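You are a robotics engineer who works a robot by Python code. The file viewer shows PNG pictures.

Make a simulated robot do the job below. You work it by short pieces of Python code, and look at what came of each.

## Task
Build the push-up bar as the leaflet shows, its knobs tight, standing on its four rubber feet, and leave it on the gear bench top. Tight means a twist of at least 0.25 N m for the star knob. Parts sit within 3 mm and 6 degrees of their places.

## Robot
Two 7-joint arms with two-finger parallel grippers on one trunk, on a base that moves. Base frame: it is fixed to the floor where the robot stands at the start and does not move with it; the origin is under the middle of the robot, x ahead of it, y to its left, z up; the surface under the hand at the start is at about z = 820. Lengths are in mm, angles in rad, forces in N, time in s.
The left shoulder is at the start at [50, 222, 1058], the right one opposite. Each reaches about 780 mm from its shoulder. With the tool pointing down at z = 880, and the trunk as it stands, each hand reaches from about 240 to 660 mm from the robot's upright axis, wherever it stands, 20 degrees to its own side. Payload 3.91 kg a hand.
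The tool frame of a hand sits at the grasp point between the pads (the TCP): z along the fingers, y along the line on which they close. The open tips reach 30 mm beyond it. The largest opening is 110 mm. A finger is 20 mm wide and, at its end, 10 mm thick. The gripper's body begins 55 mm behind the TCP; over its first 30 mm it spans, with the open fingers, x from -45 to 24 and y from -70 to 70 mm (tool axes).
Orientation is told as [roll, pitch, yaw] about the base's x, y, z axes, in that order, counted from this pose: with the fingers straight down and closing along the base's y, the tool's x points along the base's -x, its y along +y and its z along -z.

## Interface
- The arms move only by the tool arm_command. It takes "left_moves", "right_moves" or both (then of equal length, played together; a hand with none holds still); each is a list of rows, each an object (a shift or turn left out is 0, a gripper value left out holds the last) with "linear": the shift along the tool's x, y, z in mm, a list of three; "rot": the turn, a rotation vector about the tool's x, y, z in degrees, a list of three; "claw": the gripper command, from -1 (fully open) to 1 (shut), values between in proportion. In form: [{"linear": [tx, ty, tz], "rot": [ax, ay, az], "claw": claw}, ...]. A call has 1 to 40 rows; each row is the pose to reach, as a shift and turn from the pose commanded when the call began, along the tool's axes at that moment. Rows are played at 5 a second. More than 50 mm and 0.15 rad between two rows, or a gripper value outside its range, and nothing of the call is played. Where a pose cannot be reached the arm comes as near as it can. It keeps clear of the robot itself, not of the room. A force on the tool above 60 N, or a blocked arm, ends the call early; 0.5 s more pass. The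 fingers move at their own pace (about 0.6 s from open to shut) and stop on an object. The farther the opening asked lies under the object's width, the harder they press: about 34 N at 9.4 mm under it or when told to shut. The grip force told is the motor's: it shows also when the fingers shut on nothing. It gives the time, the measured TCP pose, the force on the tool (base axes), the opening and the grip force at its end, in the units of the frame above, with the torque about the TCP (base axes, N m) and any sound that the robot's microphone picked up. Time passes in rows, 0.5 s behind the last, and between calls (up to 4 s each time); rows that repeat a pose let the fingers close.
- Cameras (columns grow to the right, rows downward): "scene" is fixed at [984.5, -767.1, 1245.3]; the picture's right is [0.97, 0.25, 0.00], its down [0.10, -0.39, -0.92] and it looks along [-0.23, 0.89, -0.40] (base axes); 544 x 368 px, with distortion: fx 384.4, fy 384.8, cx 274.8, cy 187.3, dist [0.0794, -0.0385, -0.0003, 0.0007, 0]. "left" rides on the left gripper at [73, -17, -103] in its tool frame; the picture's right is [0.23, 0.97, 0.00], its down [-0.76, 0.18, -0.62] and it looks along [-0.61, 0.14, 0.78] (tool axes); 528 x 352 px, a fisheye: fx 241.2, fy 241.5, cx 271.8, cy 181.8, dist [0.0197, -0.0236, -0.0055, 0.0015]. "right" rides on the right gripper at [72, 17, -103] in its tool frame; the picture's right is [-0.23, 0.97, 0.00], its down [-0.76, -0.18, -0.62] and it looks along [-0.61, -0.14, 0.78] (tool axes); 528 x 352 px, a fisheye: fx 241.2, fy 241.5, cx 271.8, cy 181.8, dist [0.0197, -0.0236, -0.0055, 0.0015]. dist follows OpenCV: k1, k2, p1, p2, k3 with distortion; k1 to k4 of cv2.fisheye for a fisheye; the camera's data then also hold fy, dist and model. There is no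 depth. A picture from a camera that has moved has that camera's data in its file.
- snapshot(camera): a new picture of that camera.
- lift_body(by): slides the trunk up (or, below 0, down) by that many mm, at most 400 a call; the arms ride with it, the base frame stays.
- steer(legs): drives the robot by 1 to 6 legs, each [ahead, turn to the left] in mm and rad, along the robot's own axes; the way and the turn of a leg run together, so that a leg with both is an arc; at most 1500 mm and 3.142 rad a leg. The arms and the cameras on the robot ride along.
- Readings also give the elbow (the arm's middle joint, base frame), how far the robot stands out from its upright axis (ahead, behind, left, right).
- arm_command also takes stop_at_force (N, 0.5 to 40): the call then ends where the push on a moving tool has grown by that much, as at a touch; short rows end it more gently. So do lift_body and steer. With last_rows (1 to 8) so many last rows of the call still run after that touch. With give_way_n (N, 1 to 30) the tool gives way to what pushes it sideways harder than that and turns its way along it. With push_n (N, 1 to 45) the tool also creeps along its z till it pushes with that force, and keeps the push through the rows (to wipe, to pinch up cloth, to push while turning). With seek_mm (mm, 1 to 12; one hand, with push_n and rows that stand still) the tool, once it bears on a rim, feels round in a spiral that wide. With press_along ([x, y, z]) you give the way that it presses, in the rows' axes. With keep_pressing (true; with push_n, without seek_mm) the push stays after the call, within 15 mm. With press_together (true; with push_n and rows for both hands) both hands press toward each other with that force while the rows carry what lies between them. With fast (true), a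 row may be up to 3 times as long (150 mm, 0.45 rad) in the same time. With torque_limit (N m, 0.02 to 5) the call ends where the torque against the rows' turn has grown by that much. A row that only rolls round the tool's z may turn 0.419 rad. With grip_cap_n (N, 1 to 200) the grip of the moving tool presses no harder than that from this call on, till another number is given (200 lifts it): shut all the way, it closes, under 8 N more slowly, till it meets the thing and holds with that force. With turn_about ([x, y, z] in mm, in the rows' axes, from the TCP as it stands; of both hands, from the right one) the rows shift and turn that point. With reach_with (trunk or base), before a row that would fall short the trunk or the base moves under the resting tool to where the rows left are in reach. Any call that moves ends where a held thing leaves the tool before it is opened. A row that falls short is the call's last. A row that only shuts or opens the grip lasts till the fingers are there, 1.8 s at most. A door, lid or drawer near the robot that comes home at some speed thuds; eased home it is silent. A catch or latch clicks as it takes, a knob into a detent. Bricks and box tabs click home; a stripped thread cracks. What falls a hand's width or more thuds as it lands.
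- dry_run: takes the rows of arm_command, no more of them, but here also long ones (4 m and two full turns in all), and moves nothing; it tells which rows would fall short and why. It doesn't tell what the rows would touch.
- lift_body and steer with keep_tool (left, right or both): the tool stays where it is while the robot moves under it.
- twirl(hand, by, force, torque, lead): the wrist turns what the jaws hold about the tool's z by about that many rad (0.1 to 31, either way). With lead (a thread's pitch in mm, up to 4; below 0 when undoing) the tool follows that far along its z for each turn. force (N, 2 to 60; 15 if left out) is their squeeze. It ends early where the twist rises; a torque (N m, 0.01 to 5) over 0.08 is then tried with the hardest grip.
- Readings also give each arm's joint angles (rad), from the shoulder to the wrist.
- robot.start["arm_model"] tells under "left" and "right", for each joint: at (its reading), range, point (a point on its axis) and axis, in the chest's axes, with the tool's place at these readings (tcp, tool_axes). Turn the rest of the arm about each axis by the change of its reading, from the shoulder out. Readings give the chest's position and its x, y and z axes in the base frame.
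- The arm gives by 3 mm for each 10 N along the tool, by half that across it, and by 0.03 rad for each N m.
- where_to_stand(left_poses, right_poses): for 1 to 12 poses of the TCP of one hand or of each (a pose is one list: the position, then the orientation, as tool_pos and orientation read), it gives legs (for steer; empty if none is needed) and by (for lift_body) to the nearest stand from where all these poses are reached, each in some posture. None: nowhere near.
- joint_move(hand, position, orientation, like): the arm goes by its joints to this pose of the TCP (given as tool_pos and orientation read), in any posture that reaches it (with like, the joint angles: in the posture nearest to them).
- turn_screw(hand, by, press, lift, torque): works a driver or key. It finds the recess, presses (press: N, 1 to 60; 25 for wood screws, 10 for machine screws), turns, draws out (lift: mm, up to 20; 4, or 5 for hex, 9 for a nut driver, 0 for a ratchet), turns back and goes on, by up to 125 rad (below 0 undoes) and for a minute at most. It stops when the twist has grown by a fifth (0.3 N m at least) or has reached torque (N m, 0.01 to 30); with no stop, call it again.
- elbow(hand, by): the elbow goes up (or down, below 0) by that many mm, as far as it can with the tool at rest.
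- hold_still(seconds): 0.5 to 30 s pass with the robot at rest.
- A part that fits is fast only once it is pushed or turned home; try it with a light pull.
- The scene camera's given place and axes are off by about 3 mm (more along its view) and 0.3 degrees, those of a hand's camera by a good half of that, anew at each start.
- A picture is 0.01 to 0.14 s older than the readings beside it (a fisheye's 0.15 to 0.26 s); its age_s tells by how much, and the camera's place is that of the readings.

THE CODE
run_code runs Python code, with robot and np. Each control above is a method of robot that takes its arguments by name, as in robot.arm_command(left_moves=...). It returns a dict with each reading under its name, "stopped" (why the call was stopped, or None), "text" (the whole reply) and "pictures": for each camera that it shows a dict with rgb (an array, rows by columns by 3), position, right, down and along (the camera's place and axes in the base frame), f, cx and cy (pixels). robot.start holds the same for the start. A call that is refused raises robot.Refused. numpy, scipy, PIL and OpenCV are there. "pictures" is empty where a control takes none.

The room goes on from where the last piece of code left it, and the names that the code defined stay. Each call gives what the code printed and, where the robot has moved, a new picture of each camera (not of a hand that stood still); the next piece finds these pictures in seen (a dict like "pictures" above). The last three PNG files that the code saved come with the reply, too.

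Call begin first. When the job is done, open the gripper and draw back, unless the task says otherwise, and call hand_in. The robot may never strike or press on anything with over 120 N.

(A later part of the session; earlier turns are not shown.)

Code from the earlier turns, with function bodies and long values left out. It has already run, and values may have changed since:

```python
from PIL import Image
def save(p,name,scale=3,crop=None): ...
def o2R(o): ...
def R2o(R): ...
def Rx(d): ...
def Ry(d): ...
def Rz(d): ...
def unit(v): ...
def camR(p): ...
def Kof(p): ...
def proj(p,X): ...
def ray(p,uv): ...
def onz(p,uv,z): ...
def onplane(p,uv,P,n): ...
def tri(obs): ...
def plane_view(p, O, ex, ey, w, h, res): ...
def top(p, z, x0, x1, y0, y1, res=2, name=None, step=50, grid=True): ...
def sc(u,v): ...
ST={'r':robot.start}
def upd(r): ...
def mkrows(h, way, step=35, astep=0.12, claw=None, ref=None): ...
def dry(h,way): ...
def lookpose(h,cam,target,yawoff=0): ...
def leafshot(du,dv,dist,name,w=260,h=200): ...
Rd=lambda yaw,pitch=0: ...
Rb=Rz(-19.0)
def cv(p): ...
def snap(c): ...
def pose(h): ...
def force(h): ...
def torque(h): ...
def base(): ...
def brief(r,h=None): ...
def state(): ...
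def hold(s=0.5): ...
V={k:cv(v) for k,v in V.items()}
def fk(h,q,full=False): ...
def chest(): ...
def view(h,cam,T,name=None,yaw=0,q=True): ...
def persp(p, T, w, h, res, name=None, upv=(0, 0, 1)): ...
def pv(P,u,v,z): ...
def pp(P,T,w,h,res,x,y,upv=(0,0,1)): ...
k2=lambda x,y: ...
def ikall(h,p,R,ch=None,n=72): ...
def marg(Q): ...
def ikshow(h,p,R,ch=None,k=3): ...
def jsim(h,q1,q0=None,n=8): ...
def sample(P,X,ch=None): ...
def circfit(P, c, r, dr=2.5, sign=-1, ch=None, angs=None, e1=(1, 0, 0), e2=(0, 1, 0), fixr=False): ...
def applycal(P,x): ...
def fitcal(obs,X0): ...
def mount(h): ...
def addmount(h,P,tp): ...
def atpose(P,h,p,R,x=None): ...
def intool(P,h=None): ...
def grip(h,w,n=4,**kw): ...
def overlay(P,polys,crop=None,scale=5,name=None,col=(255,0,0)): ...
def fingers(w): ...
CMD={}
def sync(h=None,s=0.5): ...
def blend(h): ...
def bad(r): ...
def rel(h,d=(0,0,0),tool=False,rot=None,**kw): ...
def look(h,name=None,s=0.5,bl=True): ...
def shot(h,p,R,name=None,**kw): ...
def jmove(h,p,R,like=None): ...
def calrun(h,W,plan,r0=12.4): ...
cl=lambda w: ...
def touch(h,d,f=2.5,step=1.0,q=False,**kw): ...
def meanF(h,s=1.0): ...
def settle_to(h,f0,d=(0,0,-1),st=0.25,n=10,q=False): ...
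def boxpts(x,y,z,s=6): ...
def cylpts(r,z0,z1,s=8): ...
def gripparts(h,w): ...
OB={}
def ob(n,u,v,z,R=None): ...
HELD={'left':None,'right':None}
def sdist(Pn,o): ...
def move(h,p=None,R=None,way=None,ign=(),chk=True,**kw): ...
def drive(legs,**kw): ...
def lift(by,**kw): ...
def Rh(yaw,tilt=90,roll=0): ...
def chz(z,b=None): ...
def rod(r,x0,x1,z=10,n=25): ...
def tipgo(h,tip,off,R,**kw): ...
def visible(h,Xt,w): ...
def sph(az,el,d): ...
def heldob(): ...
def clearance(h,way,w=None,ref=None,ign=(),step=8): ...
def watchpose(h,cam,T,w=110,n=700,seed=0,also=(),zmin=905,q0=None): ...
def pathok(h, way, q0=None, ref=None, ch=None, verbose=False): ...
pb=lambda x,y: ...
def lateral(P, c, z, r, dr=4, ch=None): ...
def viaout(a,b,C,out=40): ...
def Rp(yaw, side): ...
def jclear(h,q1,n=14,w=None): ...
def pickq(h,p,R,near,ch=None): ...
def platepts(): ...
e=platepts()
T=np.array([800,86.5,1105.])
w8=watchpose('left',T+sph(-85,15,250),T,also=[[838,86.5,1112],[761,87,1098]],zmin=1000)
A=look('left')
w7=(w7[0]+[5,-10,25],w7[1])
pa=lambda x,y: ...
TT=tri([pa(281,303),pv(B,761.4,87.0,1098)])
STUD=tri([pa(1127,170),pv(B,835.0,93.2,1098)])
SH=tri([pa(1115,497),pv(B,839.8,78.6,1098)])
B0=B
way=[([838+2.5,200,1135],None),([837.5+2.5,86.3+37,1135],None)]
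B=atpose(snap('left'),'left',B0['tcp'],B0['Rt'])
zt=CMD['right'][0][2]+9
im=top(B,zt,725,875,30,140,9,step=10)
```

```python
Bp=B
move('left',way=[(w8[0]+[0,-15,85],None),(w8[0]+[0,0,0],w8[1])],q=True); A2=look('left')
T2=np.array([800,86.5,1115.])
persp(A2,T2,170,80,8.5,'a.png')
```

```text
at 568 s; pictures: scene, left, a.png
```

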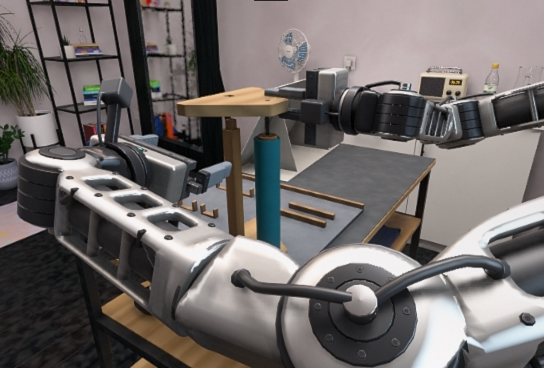

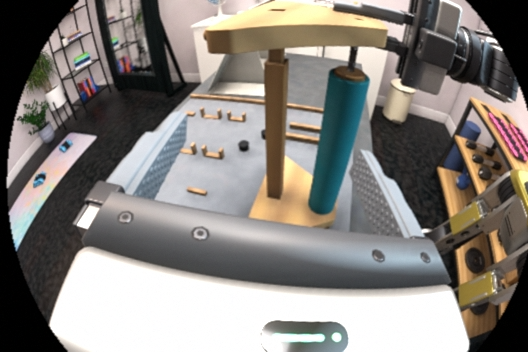

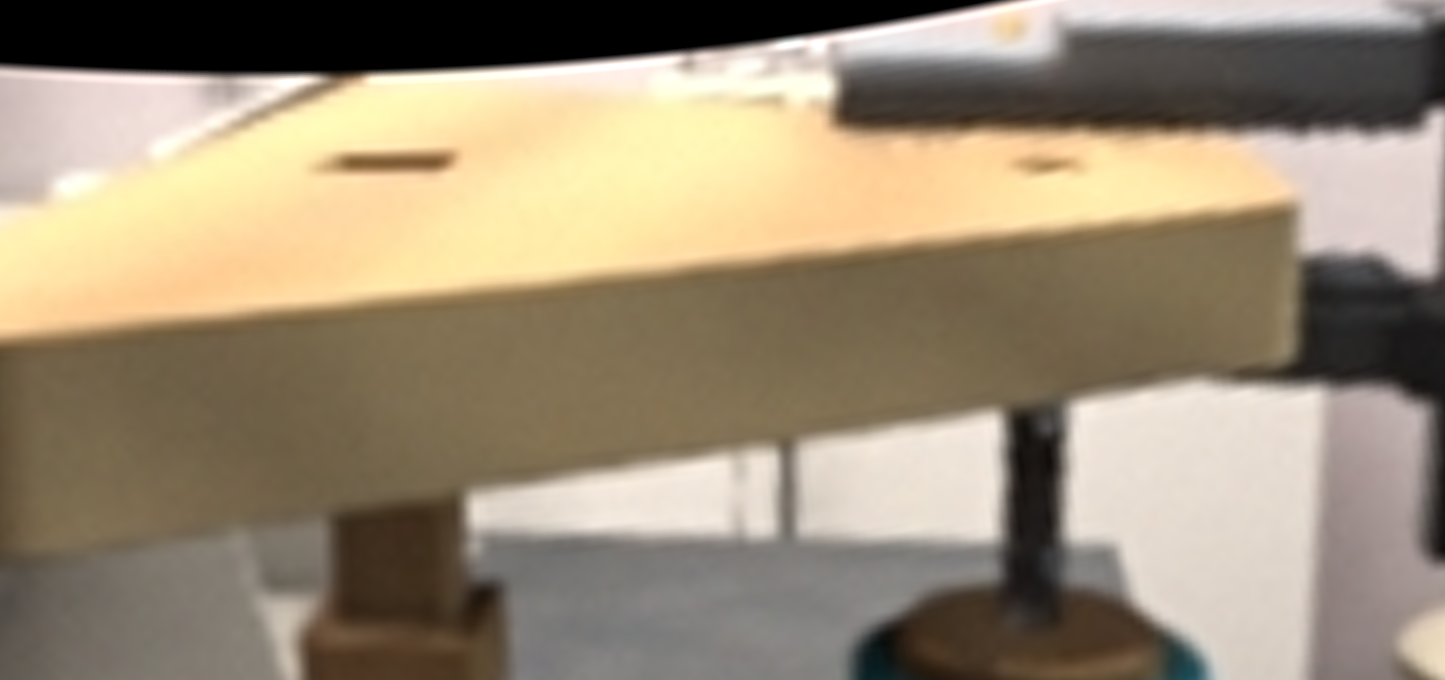

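```python
p2=lambda x,y: pp(A2,T2,170,80,8.5,x,y)
Hh=tri([p2(1047,164),pv(Bp,837.5,88.3,zt)]); Mm=tri([p2(387,162),pv(Bp,760.9,87.8,zt)]); print(Hh,Mm,sep='\n')
SH2=tri([p2(1030,622),pv(B0,839.8,78.6,1098)]); print('shoulder again',SH2)
dH=STUD[0]-Hh[0]; dM=TT[0]-Mm[0]; print(dH,dM)
```

```text
(array([ 837.4 ,   88.37, 1135.92]), [array([0.1, 0. ]), array([-0.1, -0. ])])
(array([ 760.34,   88.25, 1135.27]), [array([0.1, 0. ]), array([-0.1,  0. ])])
shoulder again (array([ 837.26,   86.27, 1081.  ]), [array([0.2, 0.1]), array([-0.2, -0. ])])
[ -0.63  -1.32 -25.97] [ -0.63   0.13 -40.04]
at 568 s; pictures: none, as the robot has not moved
```

```python
print(onplane(*p2(386.5,560),[0,80.3,0],[0,1,0]),onplane(*p2(1036,450),[0,86.2,0],[0,1,0]),onz(*pv(B0,761.4,87.0,1098),1097.2),onz(*pv(B0,835.0,93.2,1098),1112))
def about(h,C,Rw,d=(0,0,0),**kw):
    p,R=CMD[h]; C=np.array(C,float); return move(h,C+Rw@(p-C)+d,Rw@R,**kw)
HELD['right']=None
about('right',Hh[0],Rz(-0.7),[-0.3,-2.05,-3],chk=False,q=True); f0=meanF('right'); print(f0)
st=touch('right',[0,0,-13],3,0.7)
print(meanF('right')-f0,torque('right'))
A2=look('left'); persp(A2,T2-[0,0,10],170,80,8.5,'a.png')
```

```text
[ 760.44   80.3  1088.75] [ 837.02   86.2  1102.45] [ 761.     87.39 1097.2 ] [ 837.21   85.97 1112.  ]
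[ 0.63  0.64 -2.2 ]
touch: no contact cmd [ 840.1  121.2 1111. ]
right p [ 841.5  121.9 1112. ] z [-1.    0.01 -0.  ] x [ 0.01  1.   -0.  ] F [-0.3  0.5 -1.3] T [ 0.08 -0.08  0.04] w 17.8 g 34.2
[-0.69 -0.77  0.4 ] [ 0.12 -0.11 -0.01]
at 576 s; pictures: scene, right, a.png
```

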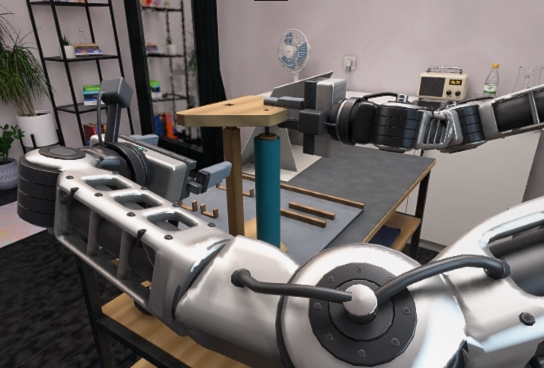

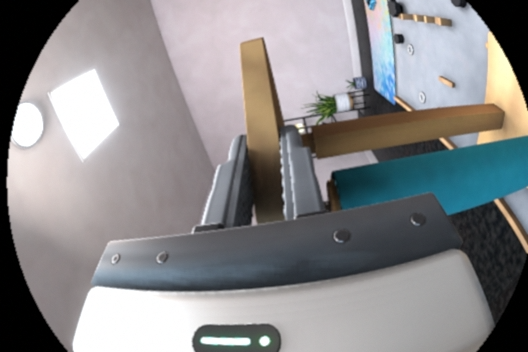

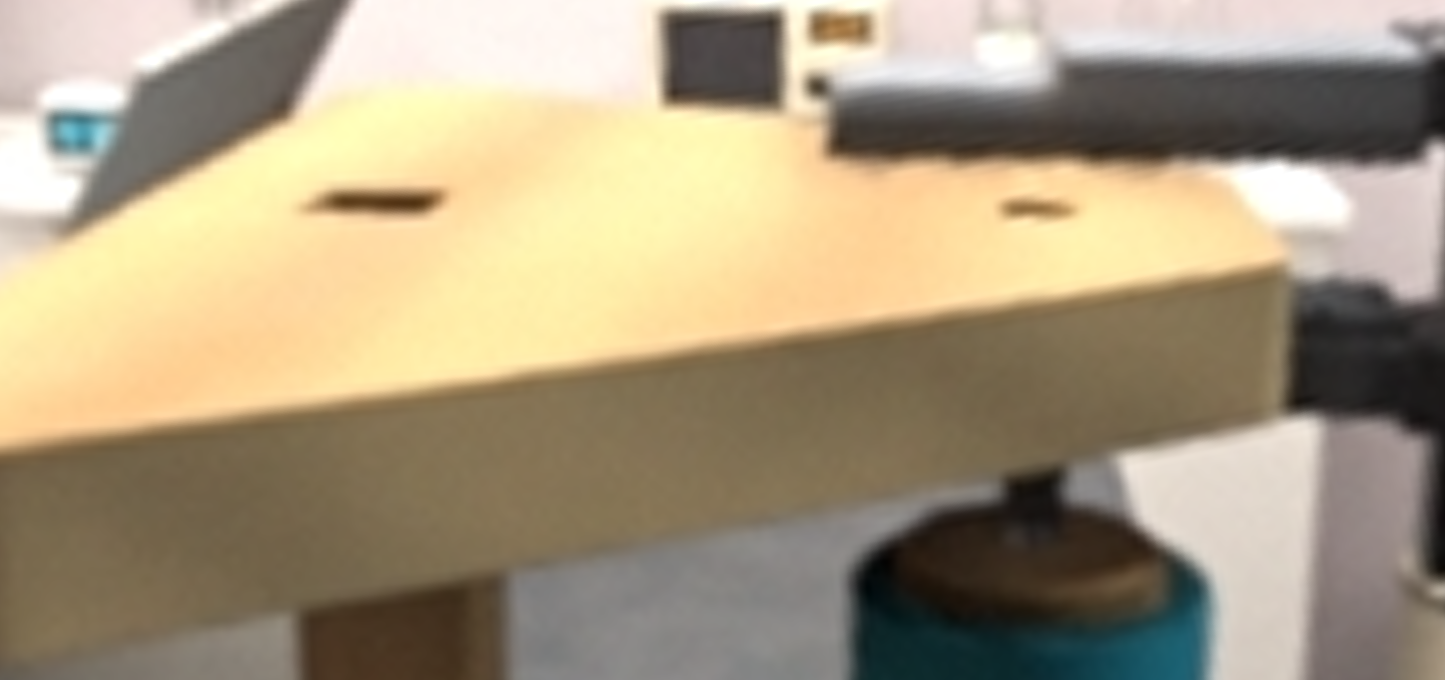

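```python
st=touch('right',[0,0,-24],3,0.7)
print(meanF('right')-f0,torque('right'))
A2=look('left'); persp(A2,T2-[0,0,20],170,80,8.5,'a.png')
```

```text
touch: STOP stopped in row 35 (right hand): the force on the tool changed by as much as was asked; the cmd [ 840.1  121.2 1090.4]
right p [ 841.8  120.4 1091.1] z [-1.    0.01  0.  ] x [ 0.01  1.   -0.  ] F [-0.2  0.   0.2] T [ 0.01 -0.07 -0.01] w 17.8 g 34.5
[-0.09 -0.35  2.4 ] [ 0.01 -0.08  0.  ]
at 586 s; pictures: scene, right, a.png
```

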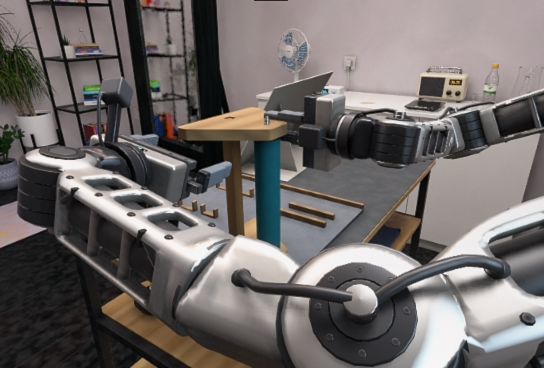

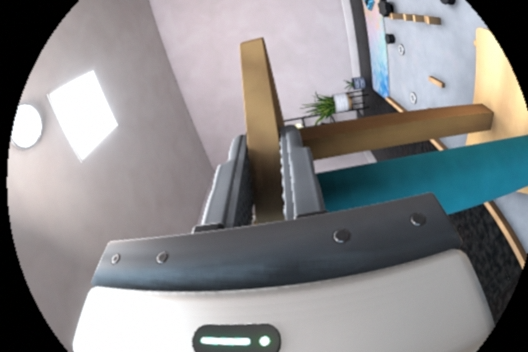

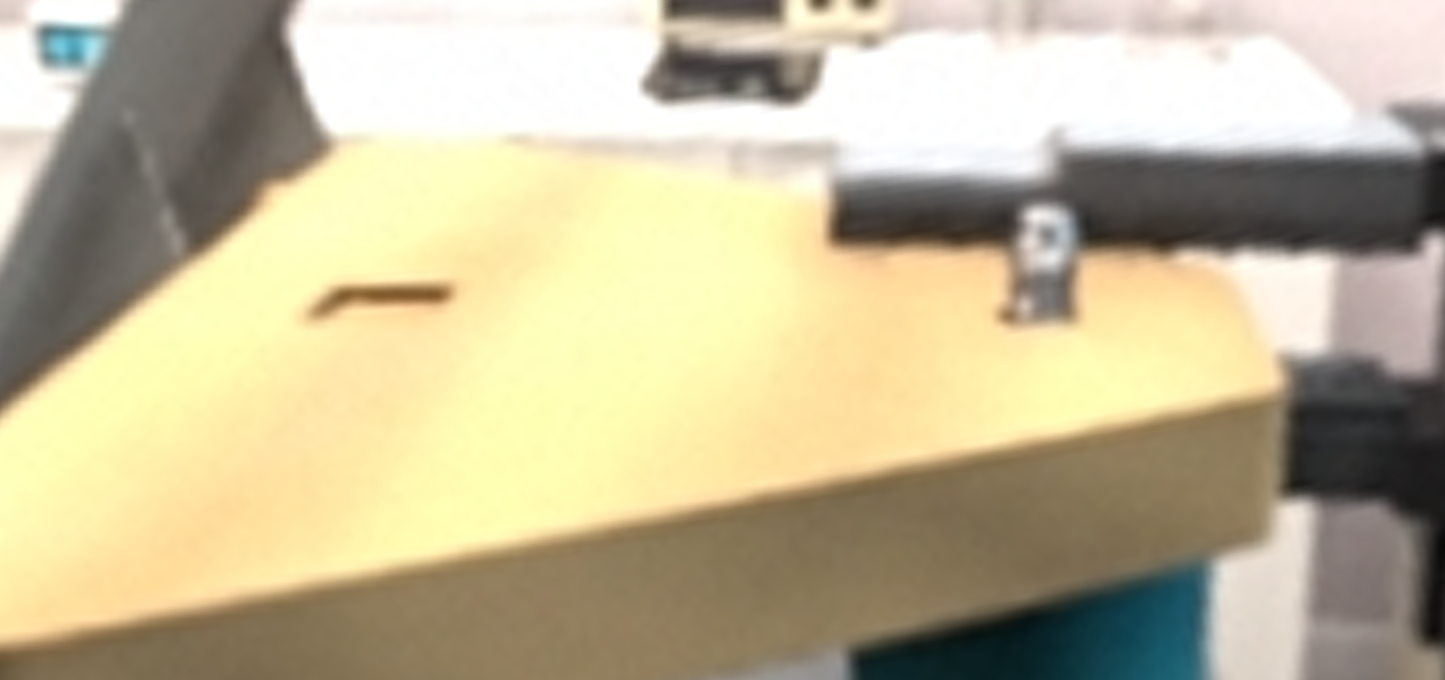

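```python
grip('right',34,8)
rel('right',[75,0,0],step=8,chk=False,stop_at_force=3)
ob('plateT',(722,864),(-10,183),(1081,1100))
sn=snap('scene'); persp(sn,[800,86,985],260,320,3,'a.png')
move('left',way=[(w8[0]+[20,-60,60],None),([1000,-120,1190],Rd(200))],q=True)
move('right',[1000,300,1150],q=True)
state(); brief(ST['r'])
```

```text
right p [ 841.7  120.6 1091.1] z [-1.    0.01  0.  ] x [ 0.01  1.   -0.  ] F [ 0.2  0.7 -0.2] T [-0.03 -0.02  0.01] w 33.7 g 0.1
right p [ 917.2  121.5 1089.8] z [-1.    0.01  0.  ] x [ 0.01  1.   -0.  ] F [-0.7  0.3 -0.1] T [ 0.02  0.01 -0.01] w 33.7 g 0.0
right p [ 979.5  261.8 1135.8] z [-1.    0.01 -0.  ] x [ 0.01  1.   -0.  ] F [-0.3  0.6 -0.5] T [-0.    0.03 -0.01] w 33.7 g 0.0
  | right hand out of reach, approached as far as the arm can: row 5 (row 5: joint 4 at its end (1 is at the shoulder); short by 12.0 mm and 0.0 rad)
base [1387.89  177.    179.94] out [438.0, 293.0, 533.0, 415.0] trunk [-416.0, 67.0] chest [1388.4   173.68 1173.2 ]
left [2.059, 1.044, -1.492, 1.763, 1.934, -2.0, 1.159] elbow [1189.31 -296.45 1251.  ]
right [1.019, 0.503, -1.286, 2.513, -0.421, -1.871, -0.394] elbow [1103.47  522.31 1034.4 ]
left p [1000.3 -121.  1189.1] z [-0.  0. -1.] x [ 0.94  0.34 -0.  ] F [-0.3  0.2 -0.3] T [ 0.03 -0.01  0.  ] w 109.3 g 0.0
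right p [ 979.5  261.8 1135.8] z [-1.    0.01 -0.  ] x [ 0.01  1.   -0.  ] F [-0.3  0.6 -0.5] T [-0.    0.03 -0.01] w 33.7 g 0.0
  | right hand out of reach, approached as far as the arm can: row 5 (row 5: joint 4 at its end (1 is at the shoulder); short by 12.0 mm and 0.0 rad)
at 597 s; pictures: scene, right, left, a.png
```

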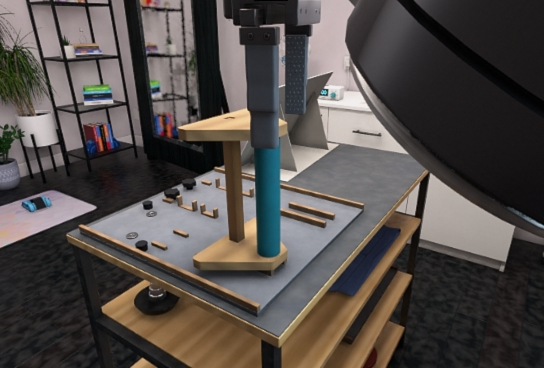

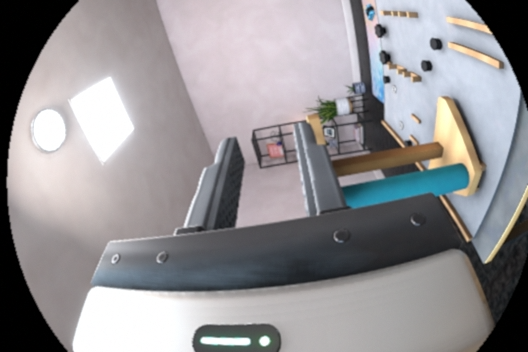

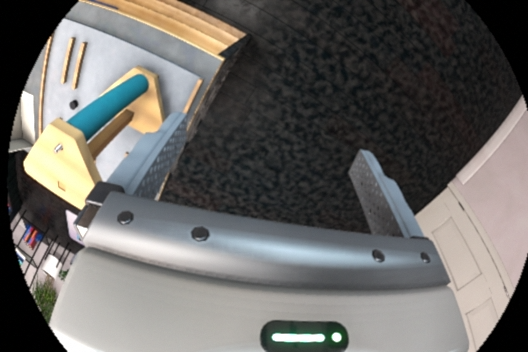

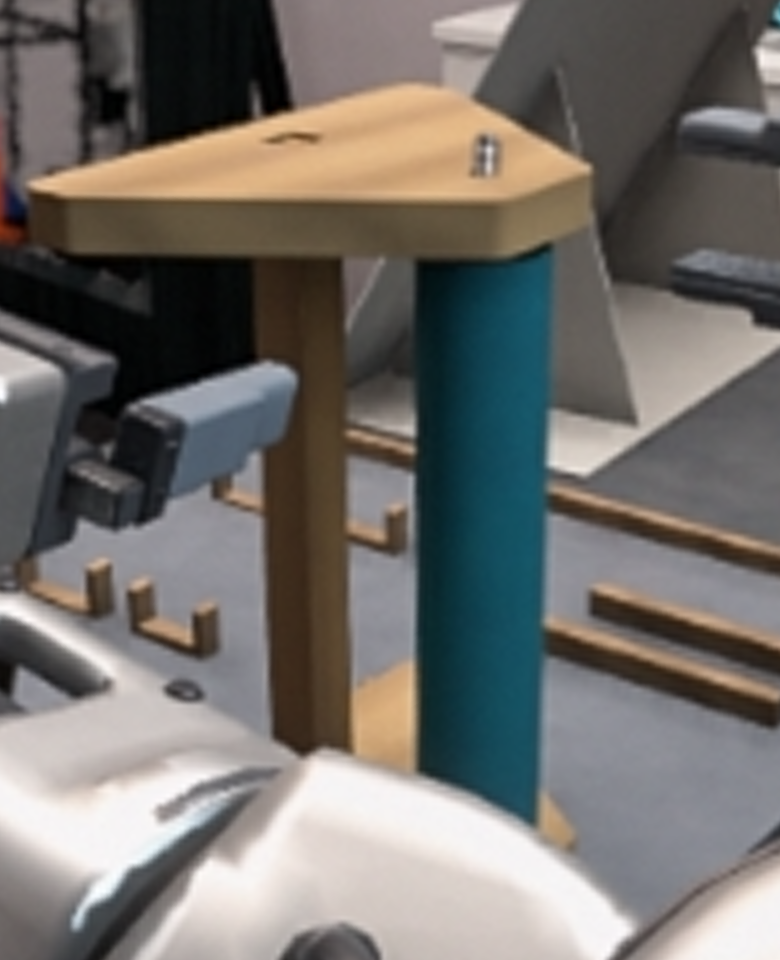

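```python
for U0,Vb in ((700,-367),(720,-400),(660,-367)):
    ch=chz(1232,[U0,Vb,90]); print('stand',U0,Vb)
    for nm,h,p,R in (('hold xdown','right',[804,71,972],Rh(90)),('hold xup','right',[804,71,972],Rh(90,90,180)),('after','right',[728,71,982],Rh(90)),('top','left',[837,86,1165],Rd(45)),('knob','left',[459,193,865],Rd(90)),('w1','left',[530,16,858],Rd(90))):
        print(' ',nm,end=''); ikshow(h,p,R,ch,2 if h=='right' else 1)
```

```text
stand 700 -367
  hold xdown  q [ 0.71  0.63 -1.64  2.01 -0.9  -1.49  1.76] m 0.50 elbow [1082. -154. 1041.]
  q [-0.23  0.12 -0.52  2.01 -1.28 -0.56  1.22] m 0.50 elbow [ 949. -367.  939.]
  hold xup  q [ 0.71  0.63 -1.64  2.01 -0.9  -1.49 -1.38] m 0.50 elbow [1082. -154. 1041.]
  q [-0.23  0.12 -0.52  2.01 -1.28 -0.56 -1.92] m 0.50 elbow [ 949. -367.  939.]
  after  q [ 0.29  0.31 -1.17  1.9  -1.12 -1.22  1.41] m 0.61 elbow [ 995. -226.  958.]
  q [ 0.17  0.25 -1.03  1.9  -1.19 -1.09  1.35] m 0.61 elbow [ 978. -259.  945.]
  top  q [ 1.89 -0.31 -1.62  0.81  1.89 -1.68  0.34] m 0.10 elbow [ 587.  -53. 1318.]
  knob  q [ 1.33  0.49 -1.78  0.94  1.59 -1.18  0.47] m 0.78 elbow [ 355.  -54. 1163.]
  w1  q [ 1.24  0.76 -1.79  1.85  1.2  -1.22  1.19] m 0.66 elbow [ 288. -101. 1154.]
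stand 720 -400
  hold xdown  q [ 0.17  0.37 -0.91  1.9  -1.12 -0.97  1.42] m 0.62 elbow [1036. -290.  956.]
  q [ 0.3   0.45 -1.07  1.9  -1.06 -1.09  1.5 ] m 0.62 elbow [1056. -260.  972.]
  hold xup  q [ 0.17  0.37 -0.91  1.9  -1.12 -0.97 -1.72] m 0.62 elbow [1036. -290.  956.]
  q [ 0.3   0.45 -1.07  1.9  -1.06 -1.09 -1.64] m 0.62 elbow [1056. -260.  972.]
  after  q [ 0.5   0.27 -1.3   1.77 -1.   -1.3   1.5 ] m 0.67 elbow [1003. -206.  978.]
  q [ 0.5   0.27 -1.3   1.77  2.14  1.3  -1.65] m 0.67 elbow [1003. -206.  978.]
  top  q [ 1.82 -0.31 -1.5   0.67  1.72 -1.75  0.22] m 0.09 elbow [ 608.  -82. 1301.]
  knob  q [ 1.12  0.32 -1.06  0.58  1.04 -1.4   0.2 ] m 0.55 elbow [ 421.  -87. 1114.]
  w1  q [ 1.27  0.75 -1.8   1.73  1.27 -1.19  1.06] m 0.77 elbow [ 308. -131. 1160.]
stand 660 -367
  hold xdown  q [ 0.9   0.74 -1.86  2.06 -0.84 -1.55  1.92] m 0.45 elbow [1070. -139. 1083.]
  q [-0.2   0.32 -0.53  2.06 -1.19 -0.63  1.32] m 0.45 elbow [ 967. -357.  949.]
  hold xup  q [ 0.9   0.74 -1.86  2.06 -0.84 -1.55 -1.23] m 0.45 elbow [1070. -139. 1083.]
  q [ 0.7   0.77 -1.63  2.06 -0.92 -1.43 -1.32] m 0.45 elbow [1075. -171. 1057.]
  after  q [ 0.12  0.36 -0.97  1.98 -1.16 -1.05  1.37] m 0.53 elbow [ 972. -270.  951.]
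  q [ 0.26  0.43 -1.12  1.98 -1.1  -1.18  1.44] m 0.53 elbow [ 991. -237.  966.]
  top  none
  knob  q [ 1.31  0.42 -1.74  0.94  1.54 -1.21  0.55] m 0.80 elbow [ 335.  -47. 1157.]
  w1  q [ 1.21  0.64 -1.76  1.82  1.18 -1.27  1.26] m 0.69 elbow [ 276.  -84. 1141.]
at 597 s; pictures: none, as the robot has not moved
```

```python
way=[([965,280,1060],None),([965,440,1000],Rh(180))]
pathok('right',way); move('right',way=way,q=True,claw=-1)
move('left',[990,-40,1150],Rd(180),q=True)
lift(55)
drive([[60,0],[0,90]])
b=base(); b[2]%=360; drive([[0,270-b[2]],[b[1]+640,0],[0,-90]])
b=base(); b[2]%=360; drive([[0,180-b[2]],[b[0]-770,0],[0,-90]])
state(); brief(ST['r'])
```

```text
path ok: margin 0.02, lowest elbow 1029, end q [ 0.35  1.3  -1.06  2.38 -0.84 -1.11  1.85]
chest z 1229.0 [-471.0, 12.0]
base [1327.01  174.43  -89.75] out [452.0, 293.0, 500.0, 568.0]
base [1324.77 -643.77  178.57] out [453.0, 293.0, 500.0, 568.0]
base [ 772.05 -642.23   91.08] out [453.0, 293.0, 500.0, 568.0]
base [ 772.05 -642.23   91.08] out [453.0, 293.0, 500.0, 568.0] trunk [-470.0, 12.0] chest [ 771.67 -638.98 1229.6 ]
left [2.019, 0.878, -1.58, 1.834, 1.941, -1.817, 1.002] elbow [ 329.67 -412.55 1317.  ]
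right [0.435, 1.297, -1.164, 2.379, -0.838, -1.138, 1.862] elbow [1273.32 -531.82 1142.3 ]
left p [ 549.3 -242.7 1204.2] z [-0. -0. -1.] x [ 0.02 -1.    0.  ] F [ 0.   0.  -0.3] T [-0.04 -0.    0.  ] w 109.3 g 0.1
right p [1027.5 -212.6 1054.4] z [-0.02  1.    0.  ] x [ 0.  0. -1.] F [ 0.3 -0.3  0. ] T [-0.01  0.02  0.02] w 109.7 g 0.1
at 638 s; pictures: scene, right, left
```

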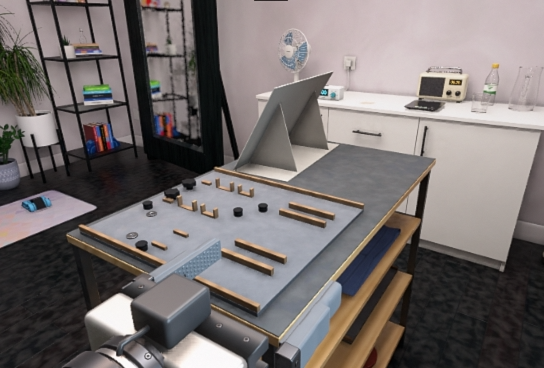

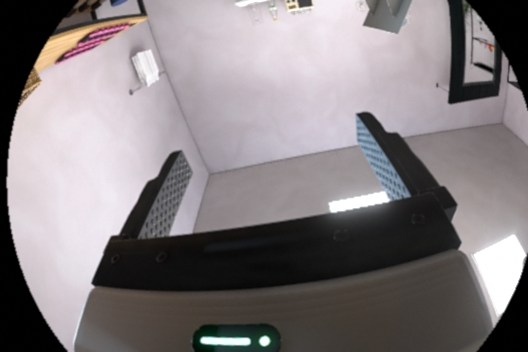

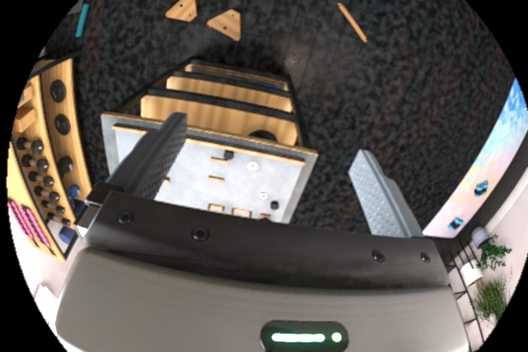

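```python
for n_ in ('plateT','plateR','barV','stud','braceV'): OB.pop(n_,None)
P=look('left','fl1')
im=top(P,10,0,1900,-900,500,0.75,'a.png',step=100)
print(ST['r']['text'])
```

```text
t: 638.2
left_tool_pos: [440.4, -408.3, 1204.1]
left_orientation: [0.001, 0.001, 1.258]
left_ft_force: [-0.5, 0.2, 0.3]
left_mean force: [0.02, 0.09, -0.05]
left_torque: [0.02, -0.04, 0.04]
left_grip_width: 109.3
left_grasp_force: 0.2
left_joint angles: [2.019, 0.878, -1.58, 1.834, 1.941, -1.817, 1.002]
left_elbow: [177.4, -497.4, 1317.0]
right_tool_pos: [902.3, -535.6, 1054.4]
right_orientation: [-2.117, -1.568, -2.912]
right_ft_force: [0.1, 0.4, 0.3]
right_mean force: [0.03, -0.07, -0.19]
right_torque: [0.02, -0.01, -0.01]
right_grip_width: 109.7
right_grasp_force: 0.1
right_joint angles: [0.435, 1.297, -1.164, 2.379, -0.838, -1.138, 1.862]
right_elbow: [1030.8, -917.4, 1142.3]
trunk travel left (down, up): [-470.0, 12.0]
robot x, y, heading: [520.9, -858.6, 1.258]
stands out: [453.0, 293.0, 500.0, 568.0]
chest position: [521.6, -855.4, 1229.6]
chest axes: [[0.3076, 0.9515, 0.0], [-0.9515, 0.3076, 0.0], [0.0, 0.0, 1.0]]
at 638 s; pictures: scene, a.png
```

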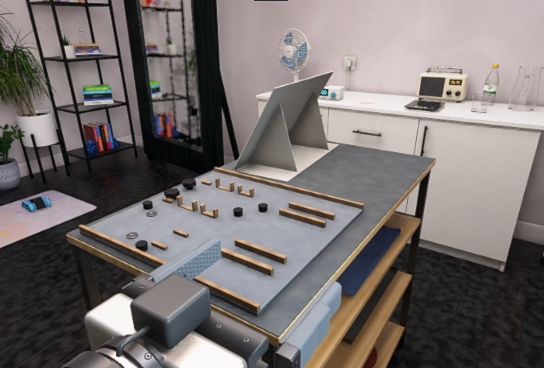

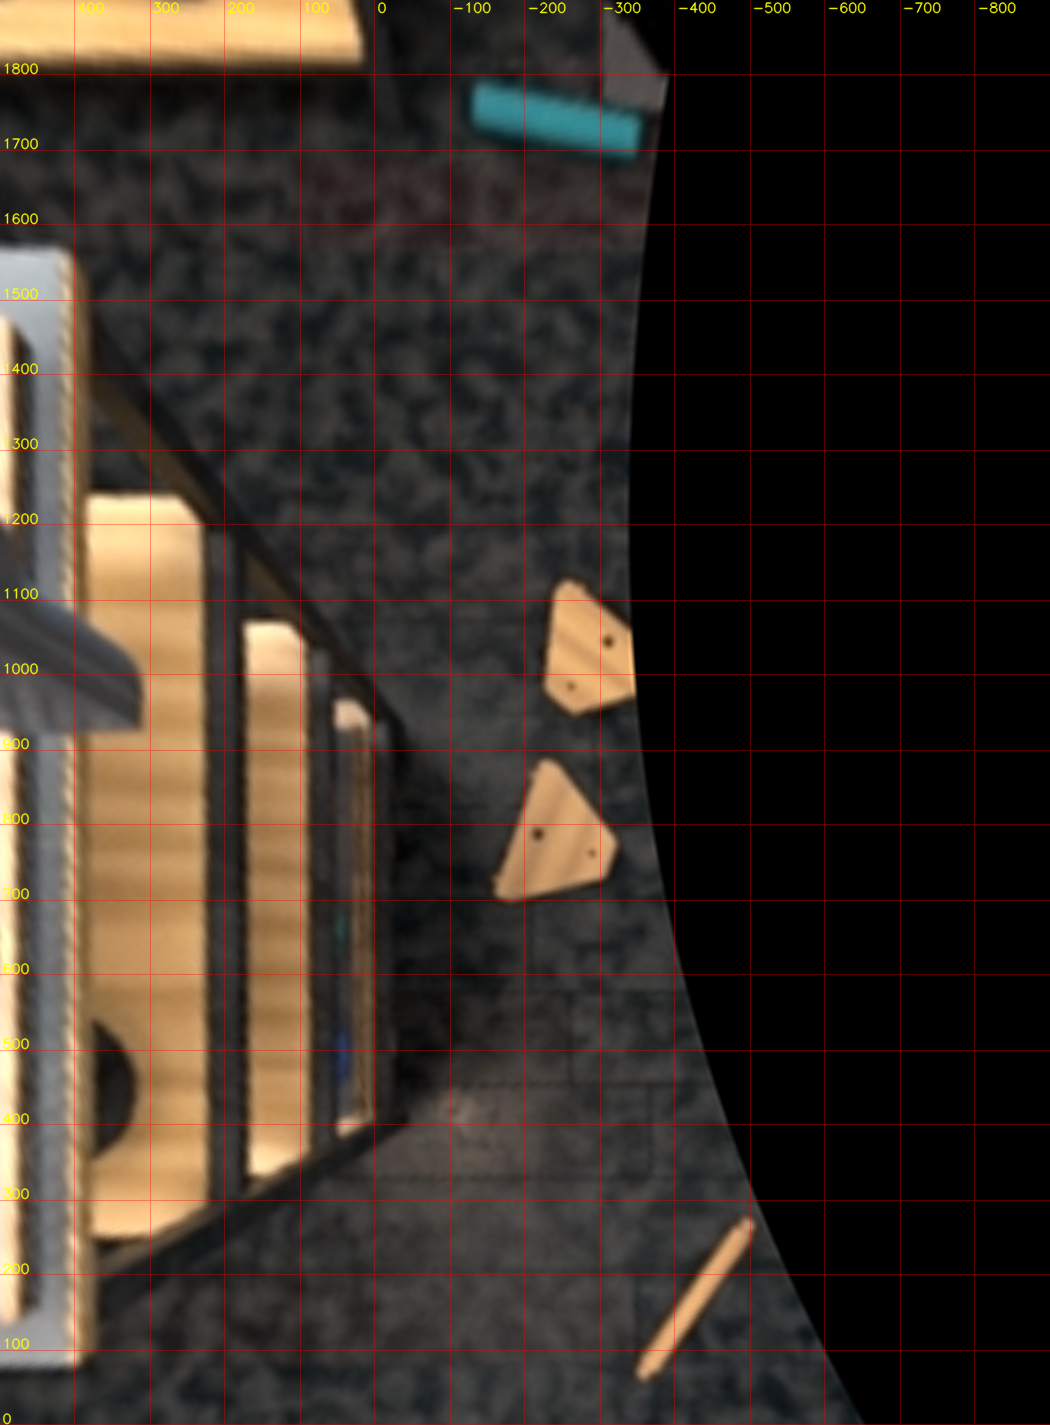

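```python
pl=CMD['left'][0].copy()
ims=[]
for i,(yaw,pit) in enumerate(((150,10),(20,10),(-70,0))):
    way=[(None,Rd(90,0)),(None,Rd(yaw,pit))] if i==1 else [(None,Rd(yaw,pit))]
    move('left',way=way,q=True,astep=0.14); P=look('left','fl%d'%(i+2)); ims.append(P['rgb'])
save(np.vstack([np.hstack(ims[:2]),np.hstack([ims[2],ims[2]*0])]),'a.png',1.5)
```

```text
at 648 s; pictures: scene, left, a.png
```

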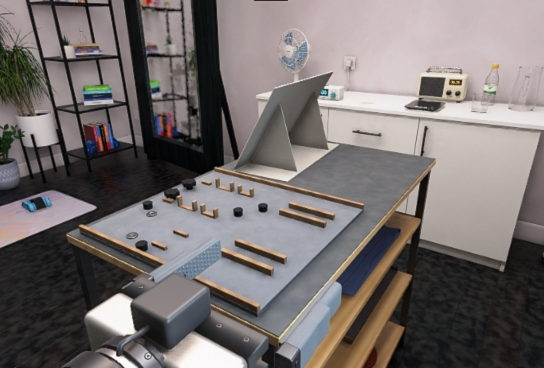

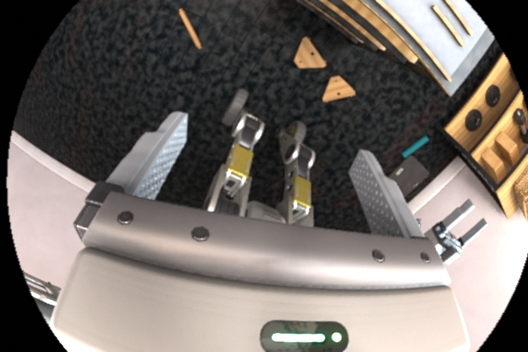

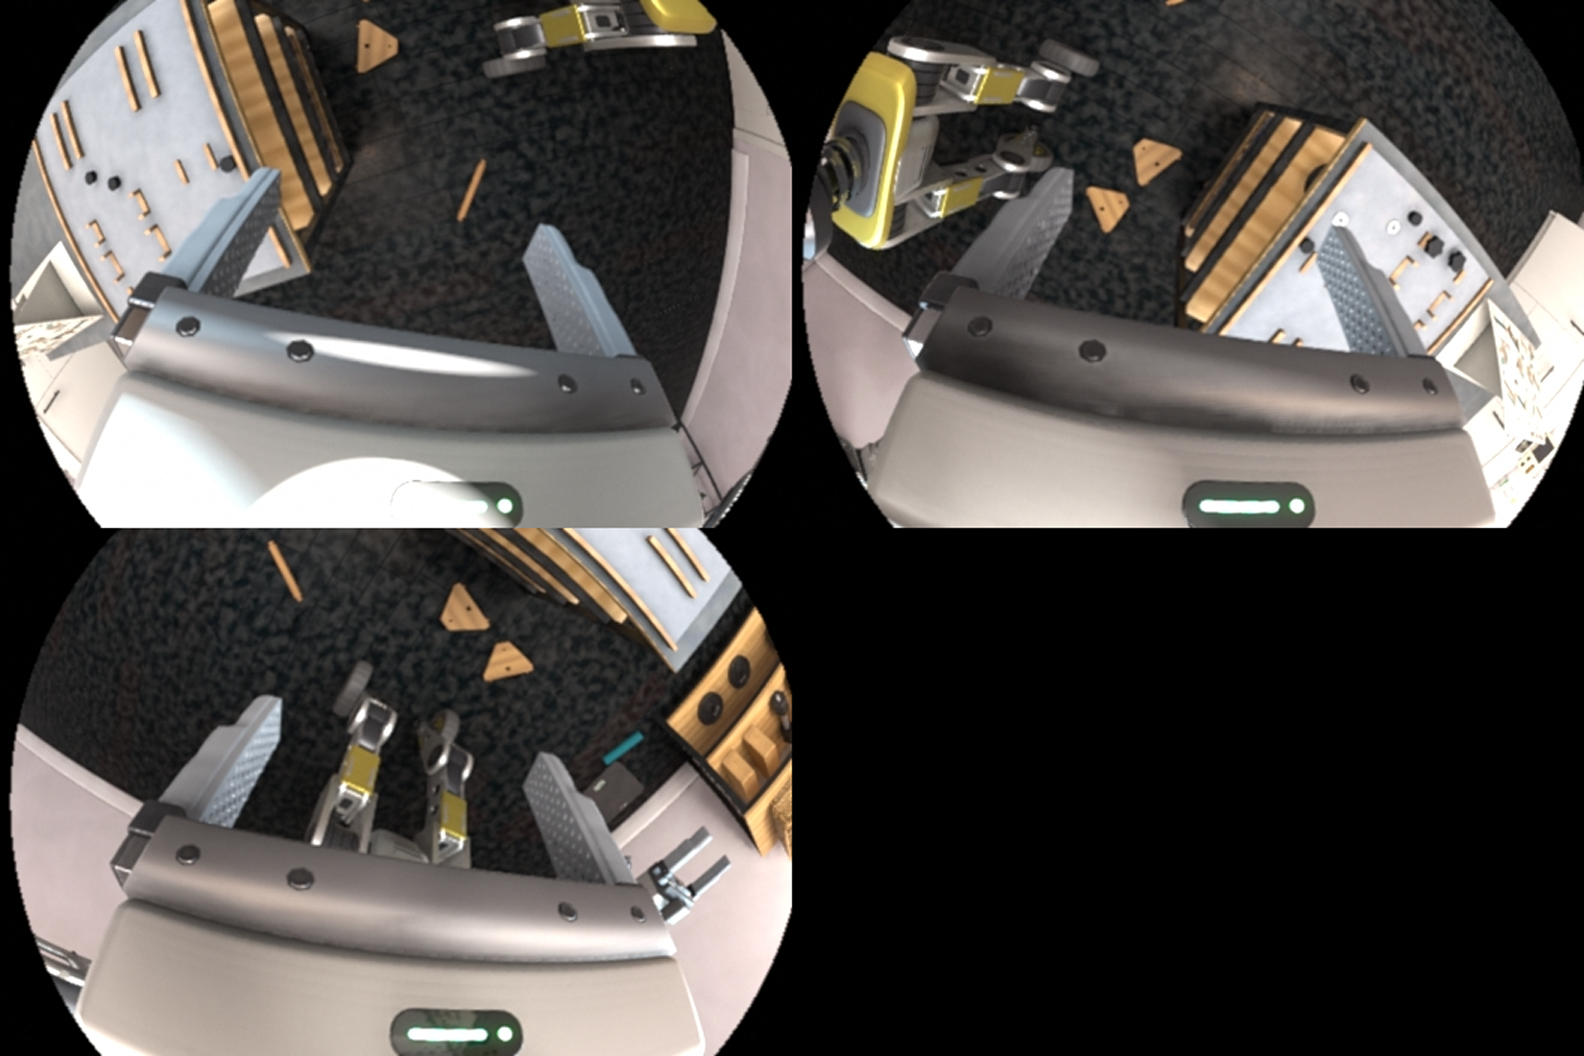

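```python
ims=[]
way=[([420,-400,1150],Rd(-90,0)),([330,-560,1100],Rd(-90,-15))]
pathok('left',way); move('left',way=way,q=True,astep=0.14); P=look('left','fl5'); ims.append(P['rgb'])
way=[(None,Rd(-40,-15))]
pathok('left',way); move('left',way=way,q=True,astep=0.14); P=look('left','fl6'); ims.append(P['rgb'])
save(np.hstack(ims),'a.png',1.5)
top(V['fl5'],10,-1300,2200,-2300,0,0.4,'b.png',step=200)
```

```text
path: jump at [ 433. -384. 1155.] [ 1.84  1.48 -1.34  2.3   1.94 -1.92 -2.2 ] [ 0.56  1.58 -0.06  2.34  1.94 -1.91 -2.3 ]
left p [ 335.5 -551.5 1103.7] z [-0.   -0.25 -0.97] x [ 0.    0.97 -0.25] F [-0.2  0.5  0.4] T [-0.04 -0.04 -0.03] w 109.3 g 0.2
  | left hand out of reach, approached as far as the arm can: row 13 (row 13: joint 6, 7 at its end (1 is at the shoulder); short by 9.0 mm and 0.017 rad)
path ok: margin 0.01, lowest elbow 1234, end q [ 1.49  2.41 -1.3   2.33  1.96 -1.87 -2.31]
at 654 s; pictures: scene, left, a.png, b.png
```

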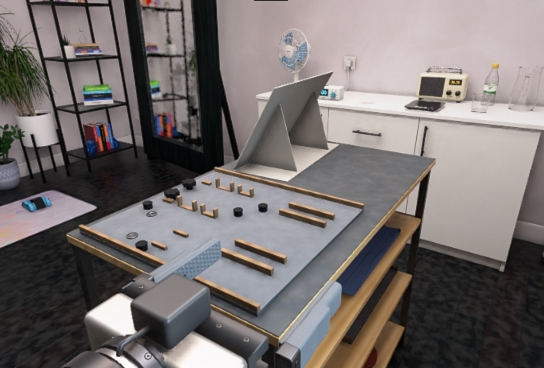

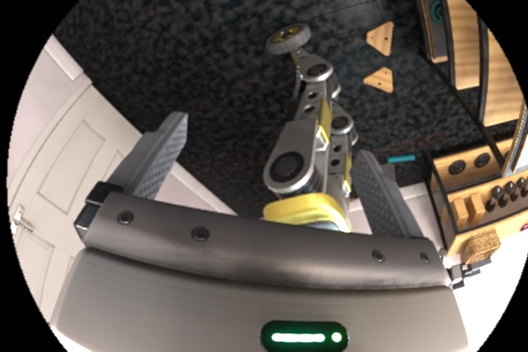

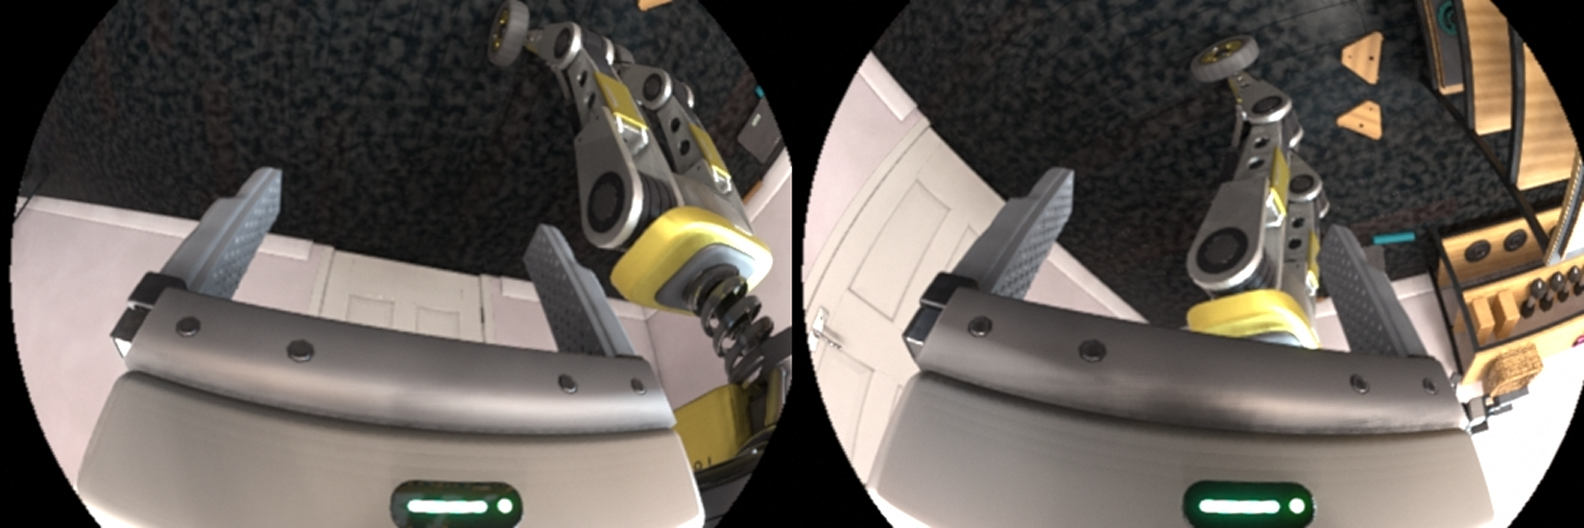

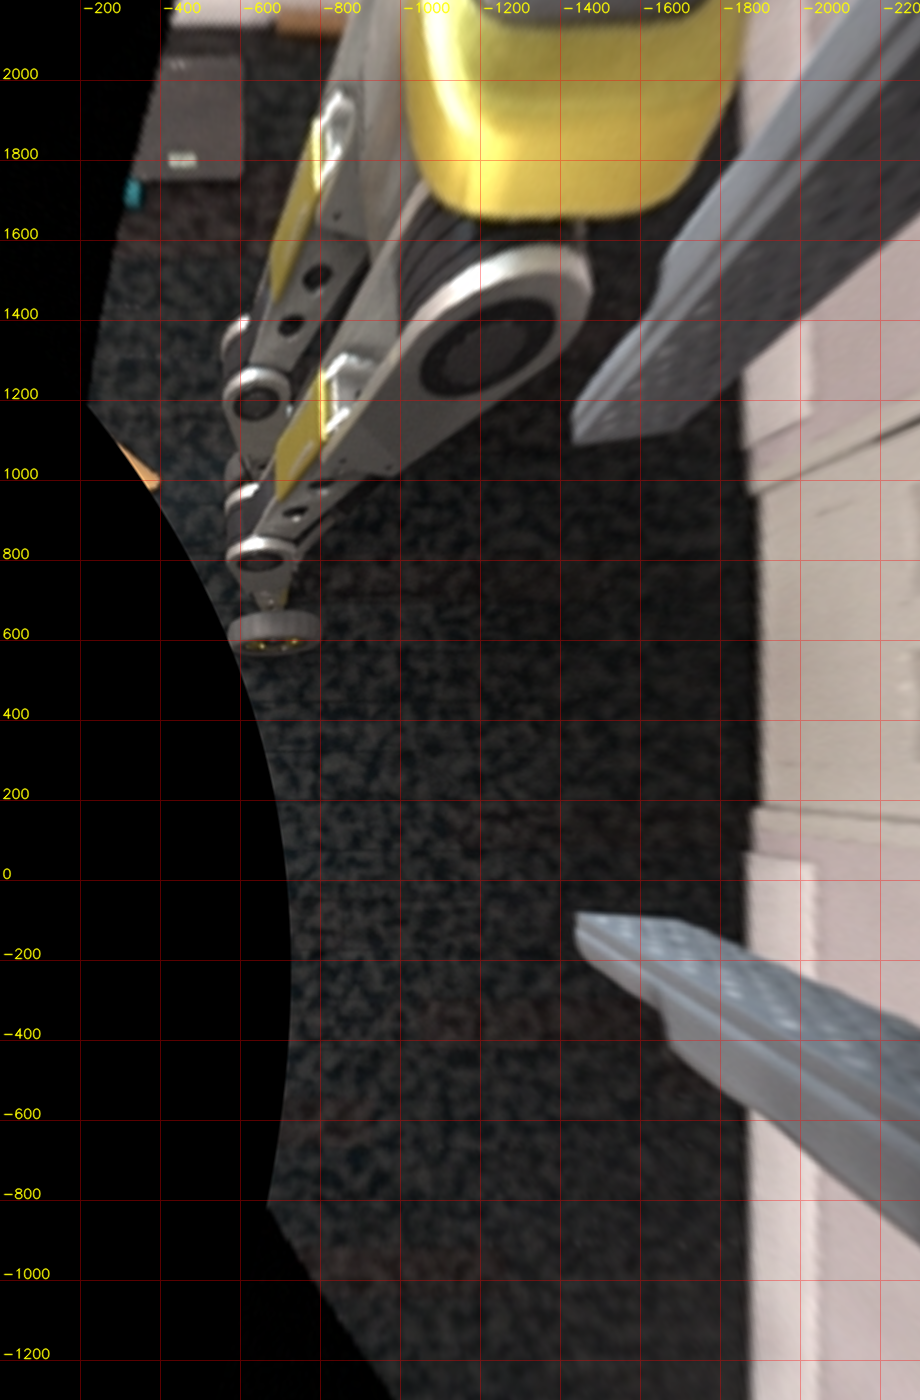

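```python
way=[([420,-400,1100],Rd(0)),([520,-280,1100],Rd(90))]
pathok('left',way); move('left',way=way,q=True,astep=0.14); state()
def P6(p,R): return (Rb@np.array(p,float)).tolist()+R2o(Rb@R).tolist()
def wts(**kw):
    r=robot.where_to_stand(**{k+'_poses':[P6(*x) for x in v] for k,v in kw.items()}); print({k:v for k,v in r.items() if k not in('pictures','text')},r['text'][:300]); return r
wts(left=[([170,-425,33],Rd(90))])
wts(left=[([170,-425,33],Rd(90,-25))])
wts(left=[([700,-230,33],Rd(0))],right=[([870,-230,33],Rd(180))])
```

```text
path ok: margin 0.04, lowest elbow 1177, end q [ 1.19  1.01 -0.9   2.13  1.58 -1.97  1.03]
base [ 772.05 -642.23   91.08] out [453.0, 293.0, 542.0, 567.0] trunk [-470.0, 12.0] chest [ 771.02 -639.84 1231.5 ]
left [1.351, 1.061, -1.096, 2.126, 1.63, -1.864, 1.035] elbow [ 294.09 -437.91 1207.4 ]
right [0.428, 1.292, -1.168, 2.37, -0.85, -1.138, 1.868] elbow [1271.73 -531.52 1141.1 ]
{'stopped': None, 'legs': None, 'by': None} legs: None
by: None
{'stopped': None, 'legs': None, 'by': None} legs: None
by: None
{'stopped': None, 'legs': None, 'by': None} legs: None
by: None
at 658 s; pictures: scene, right, left
```

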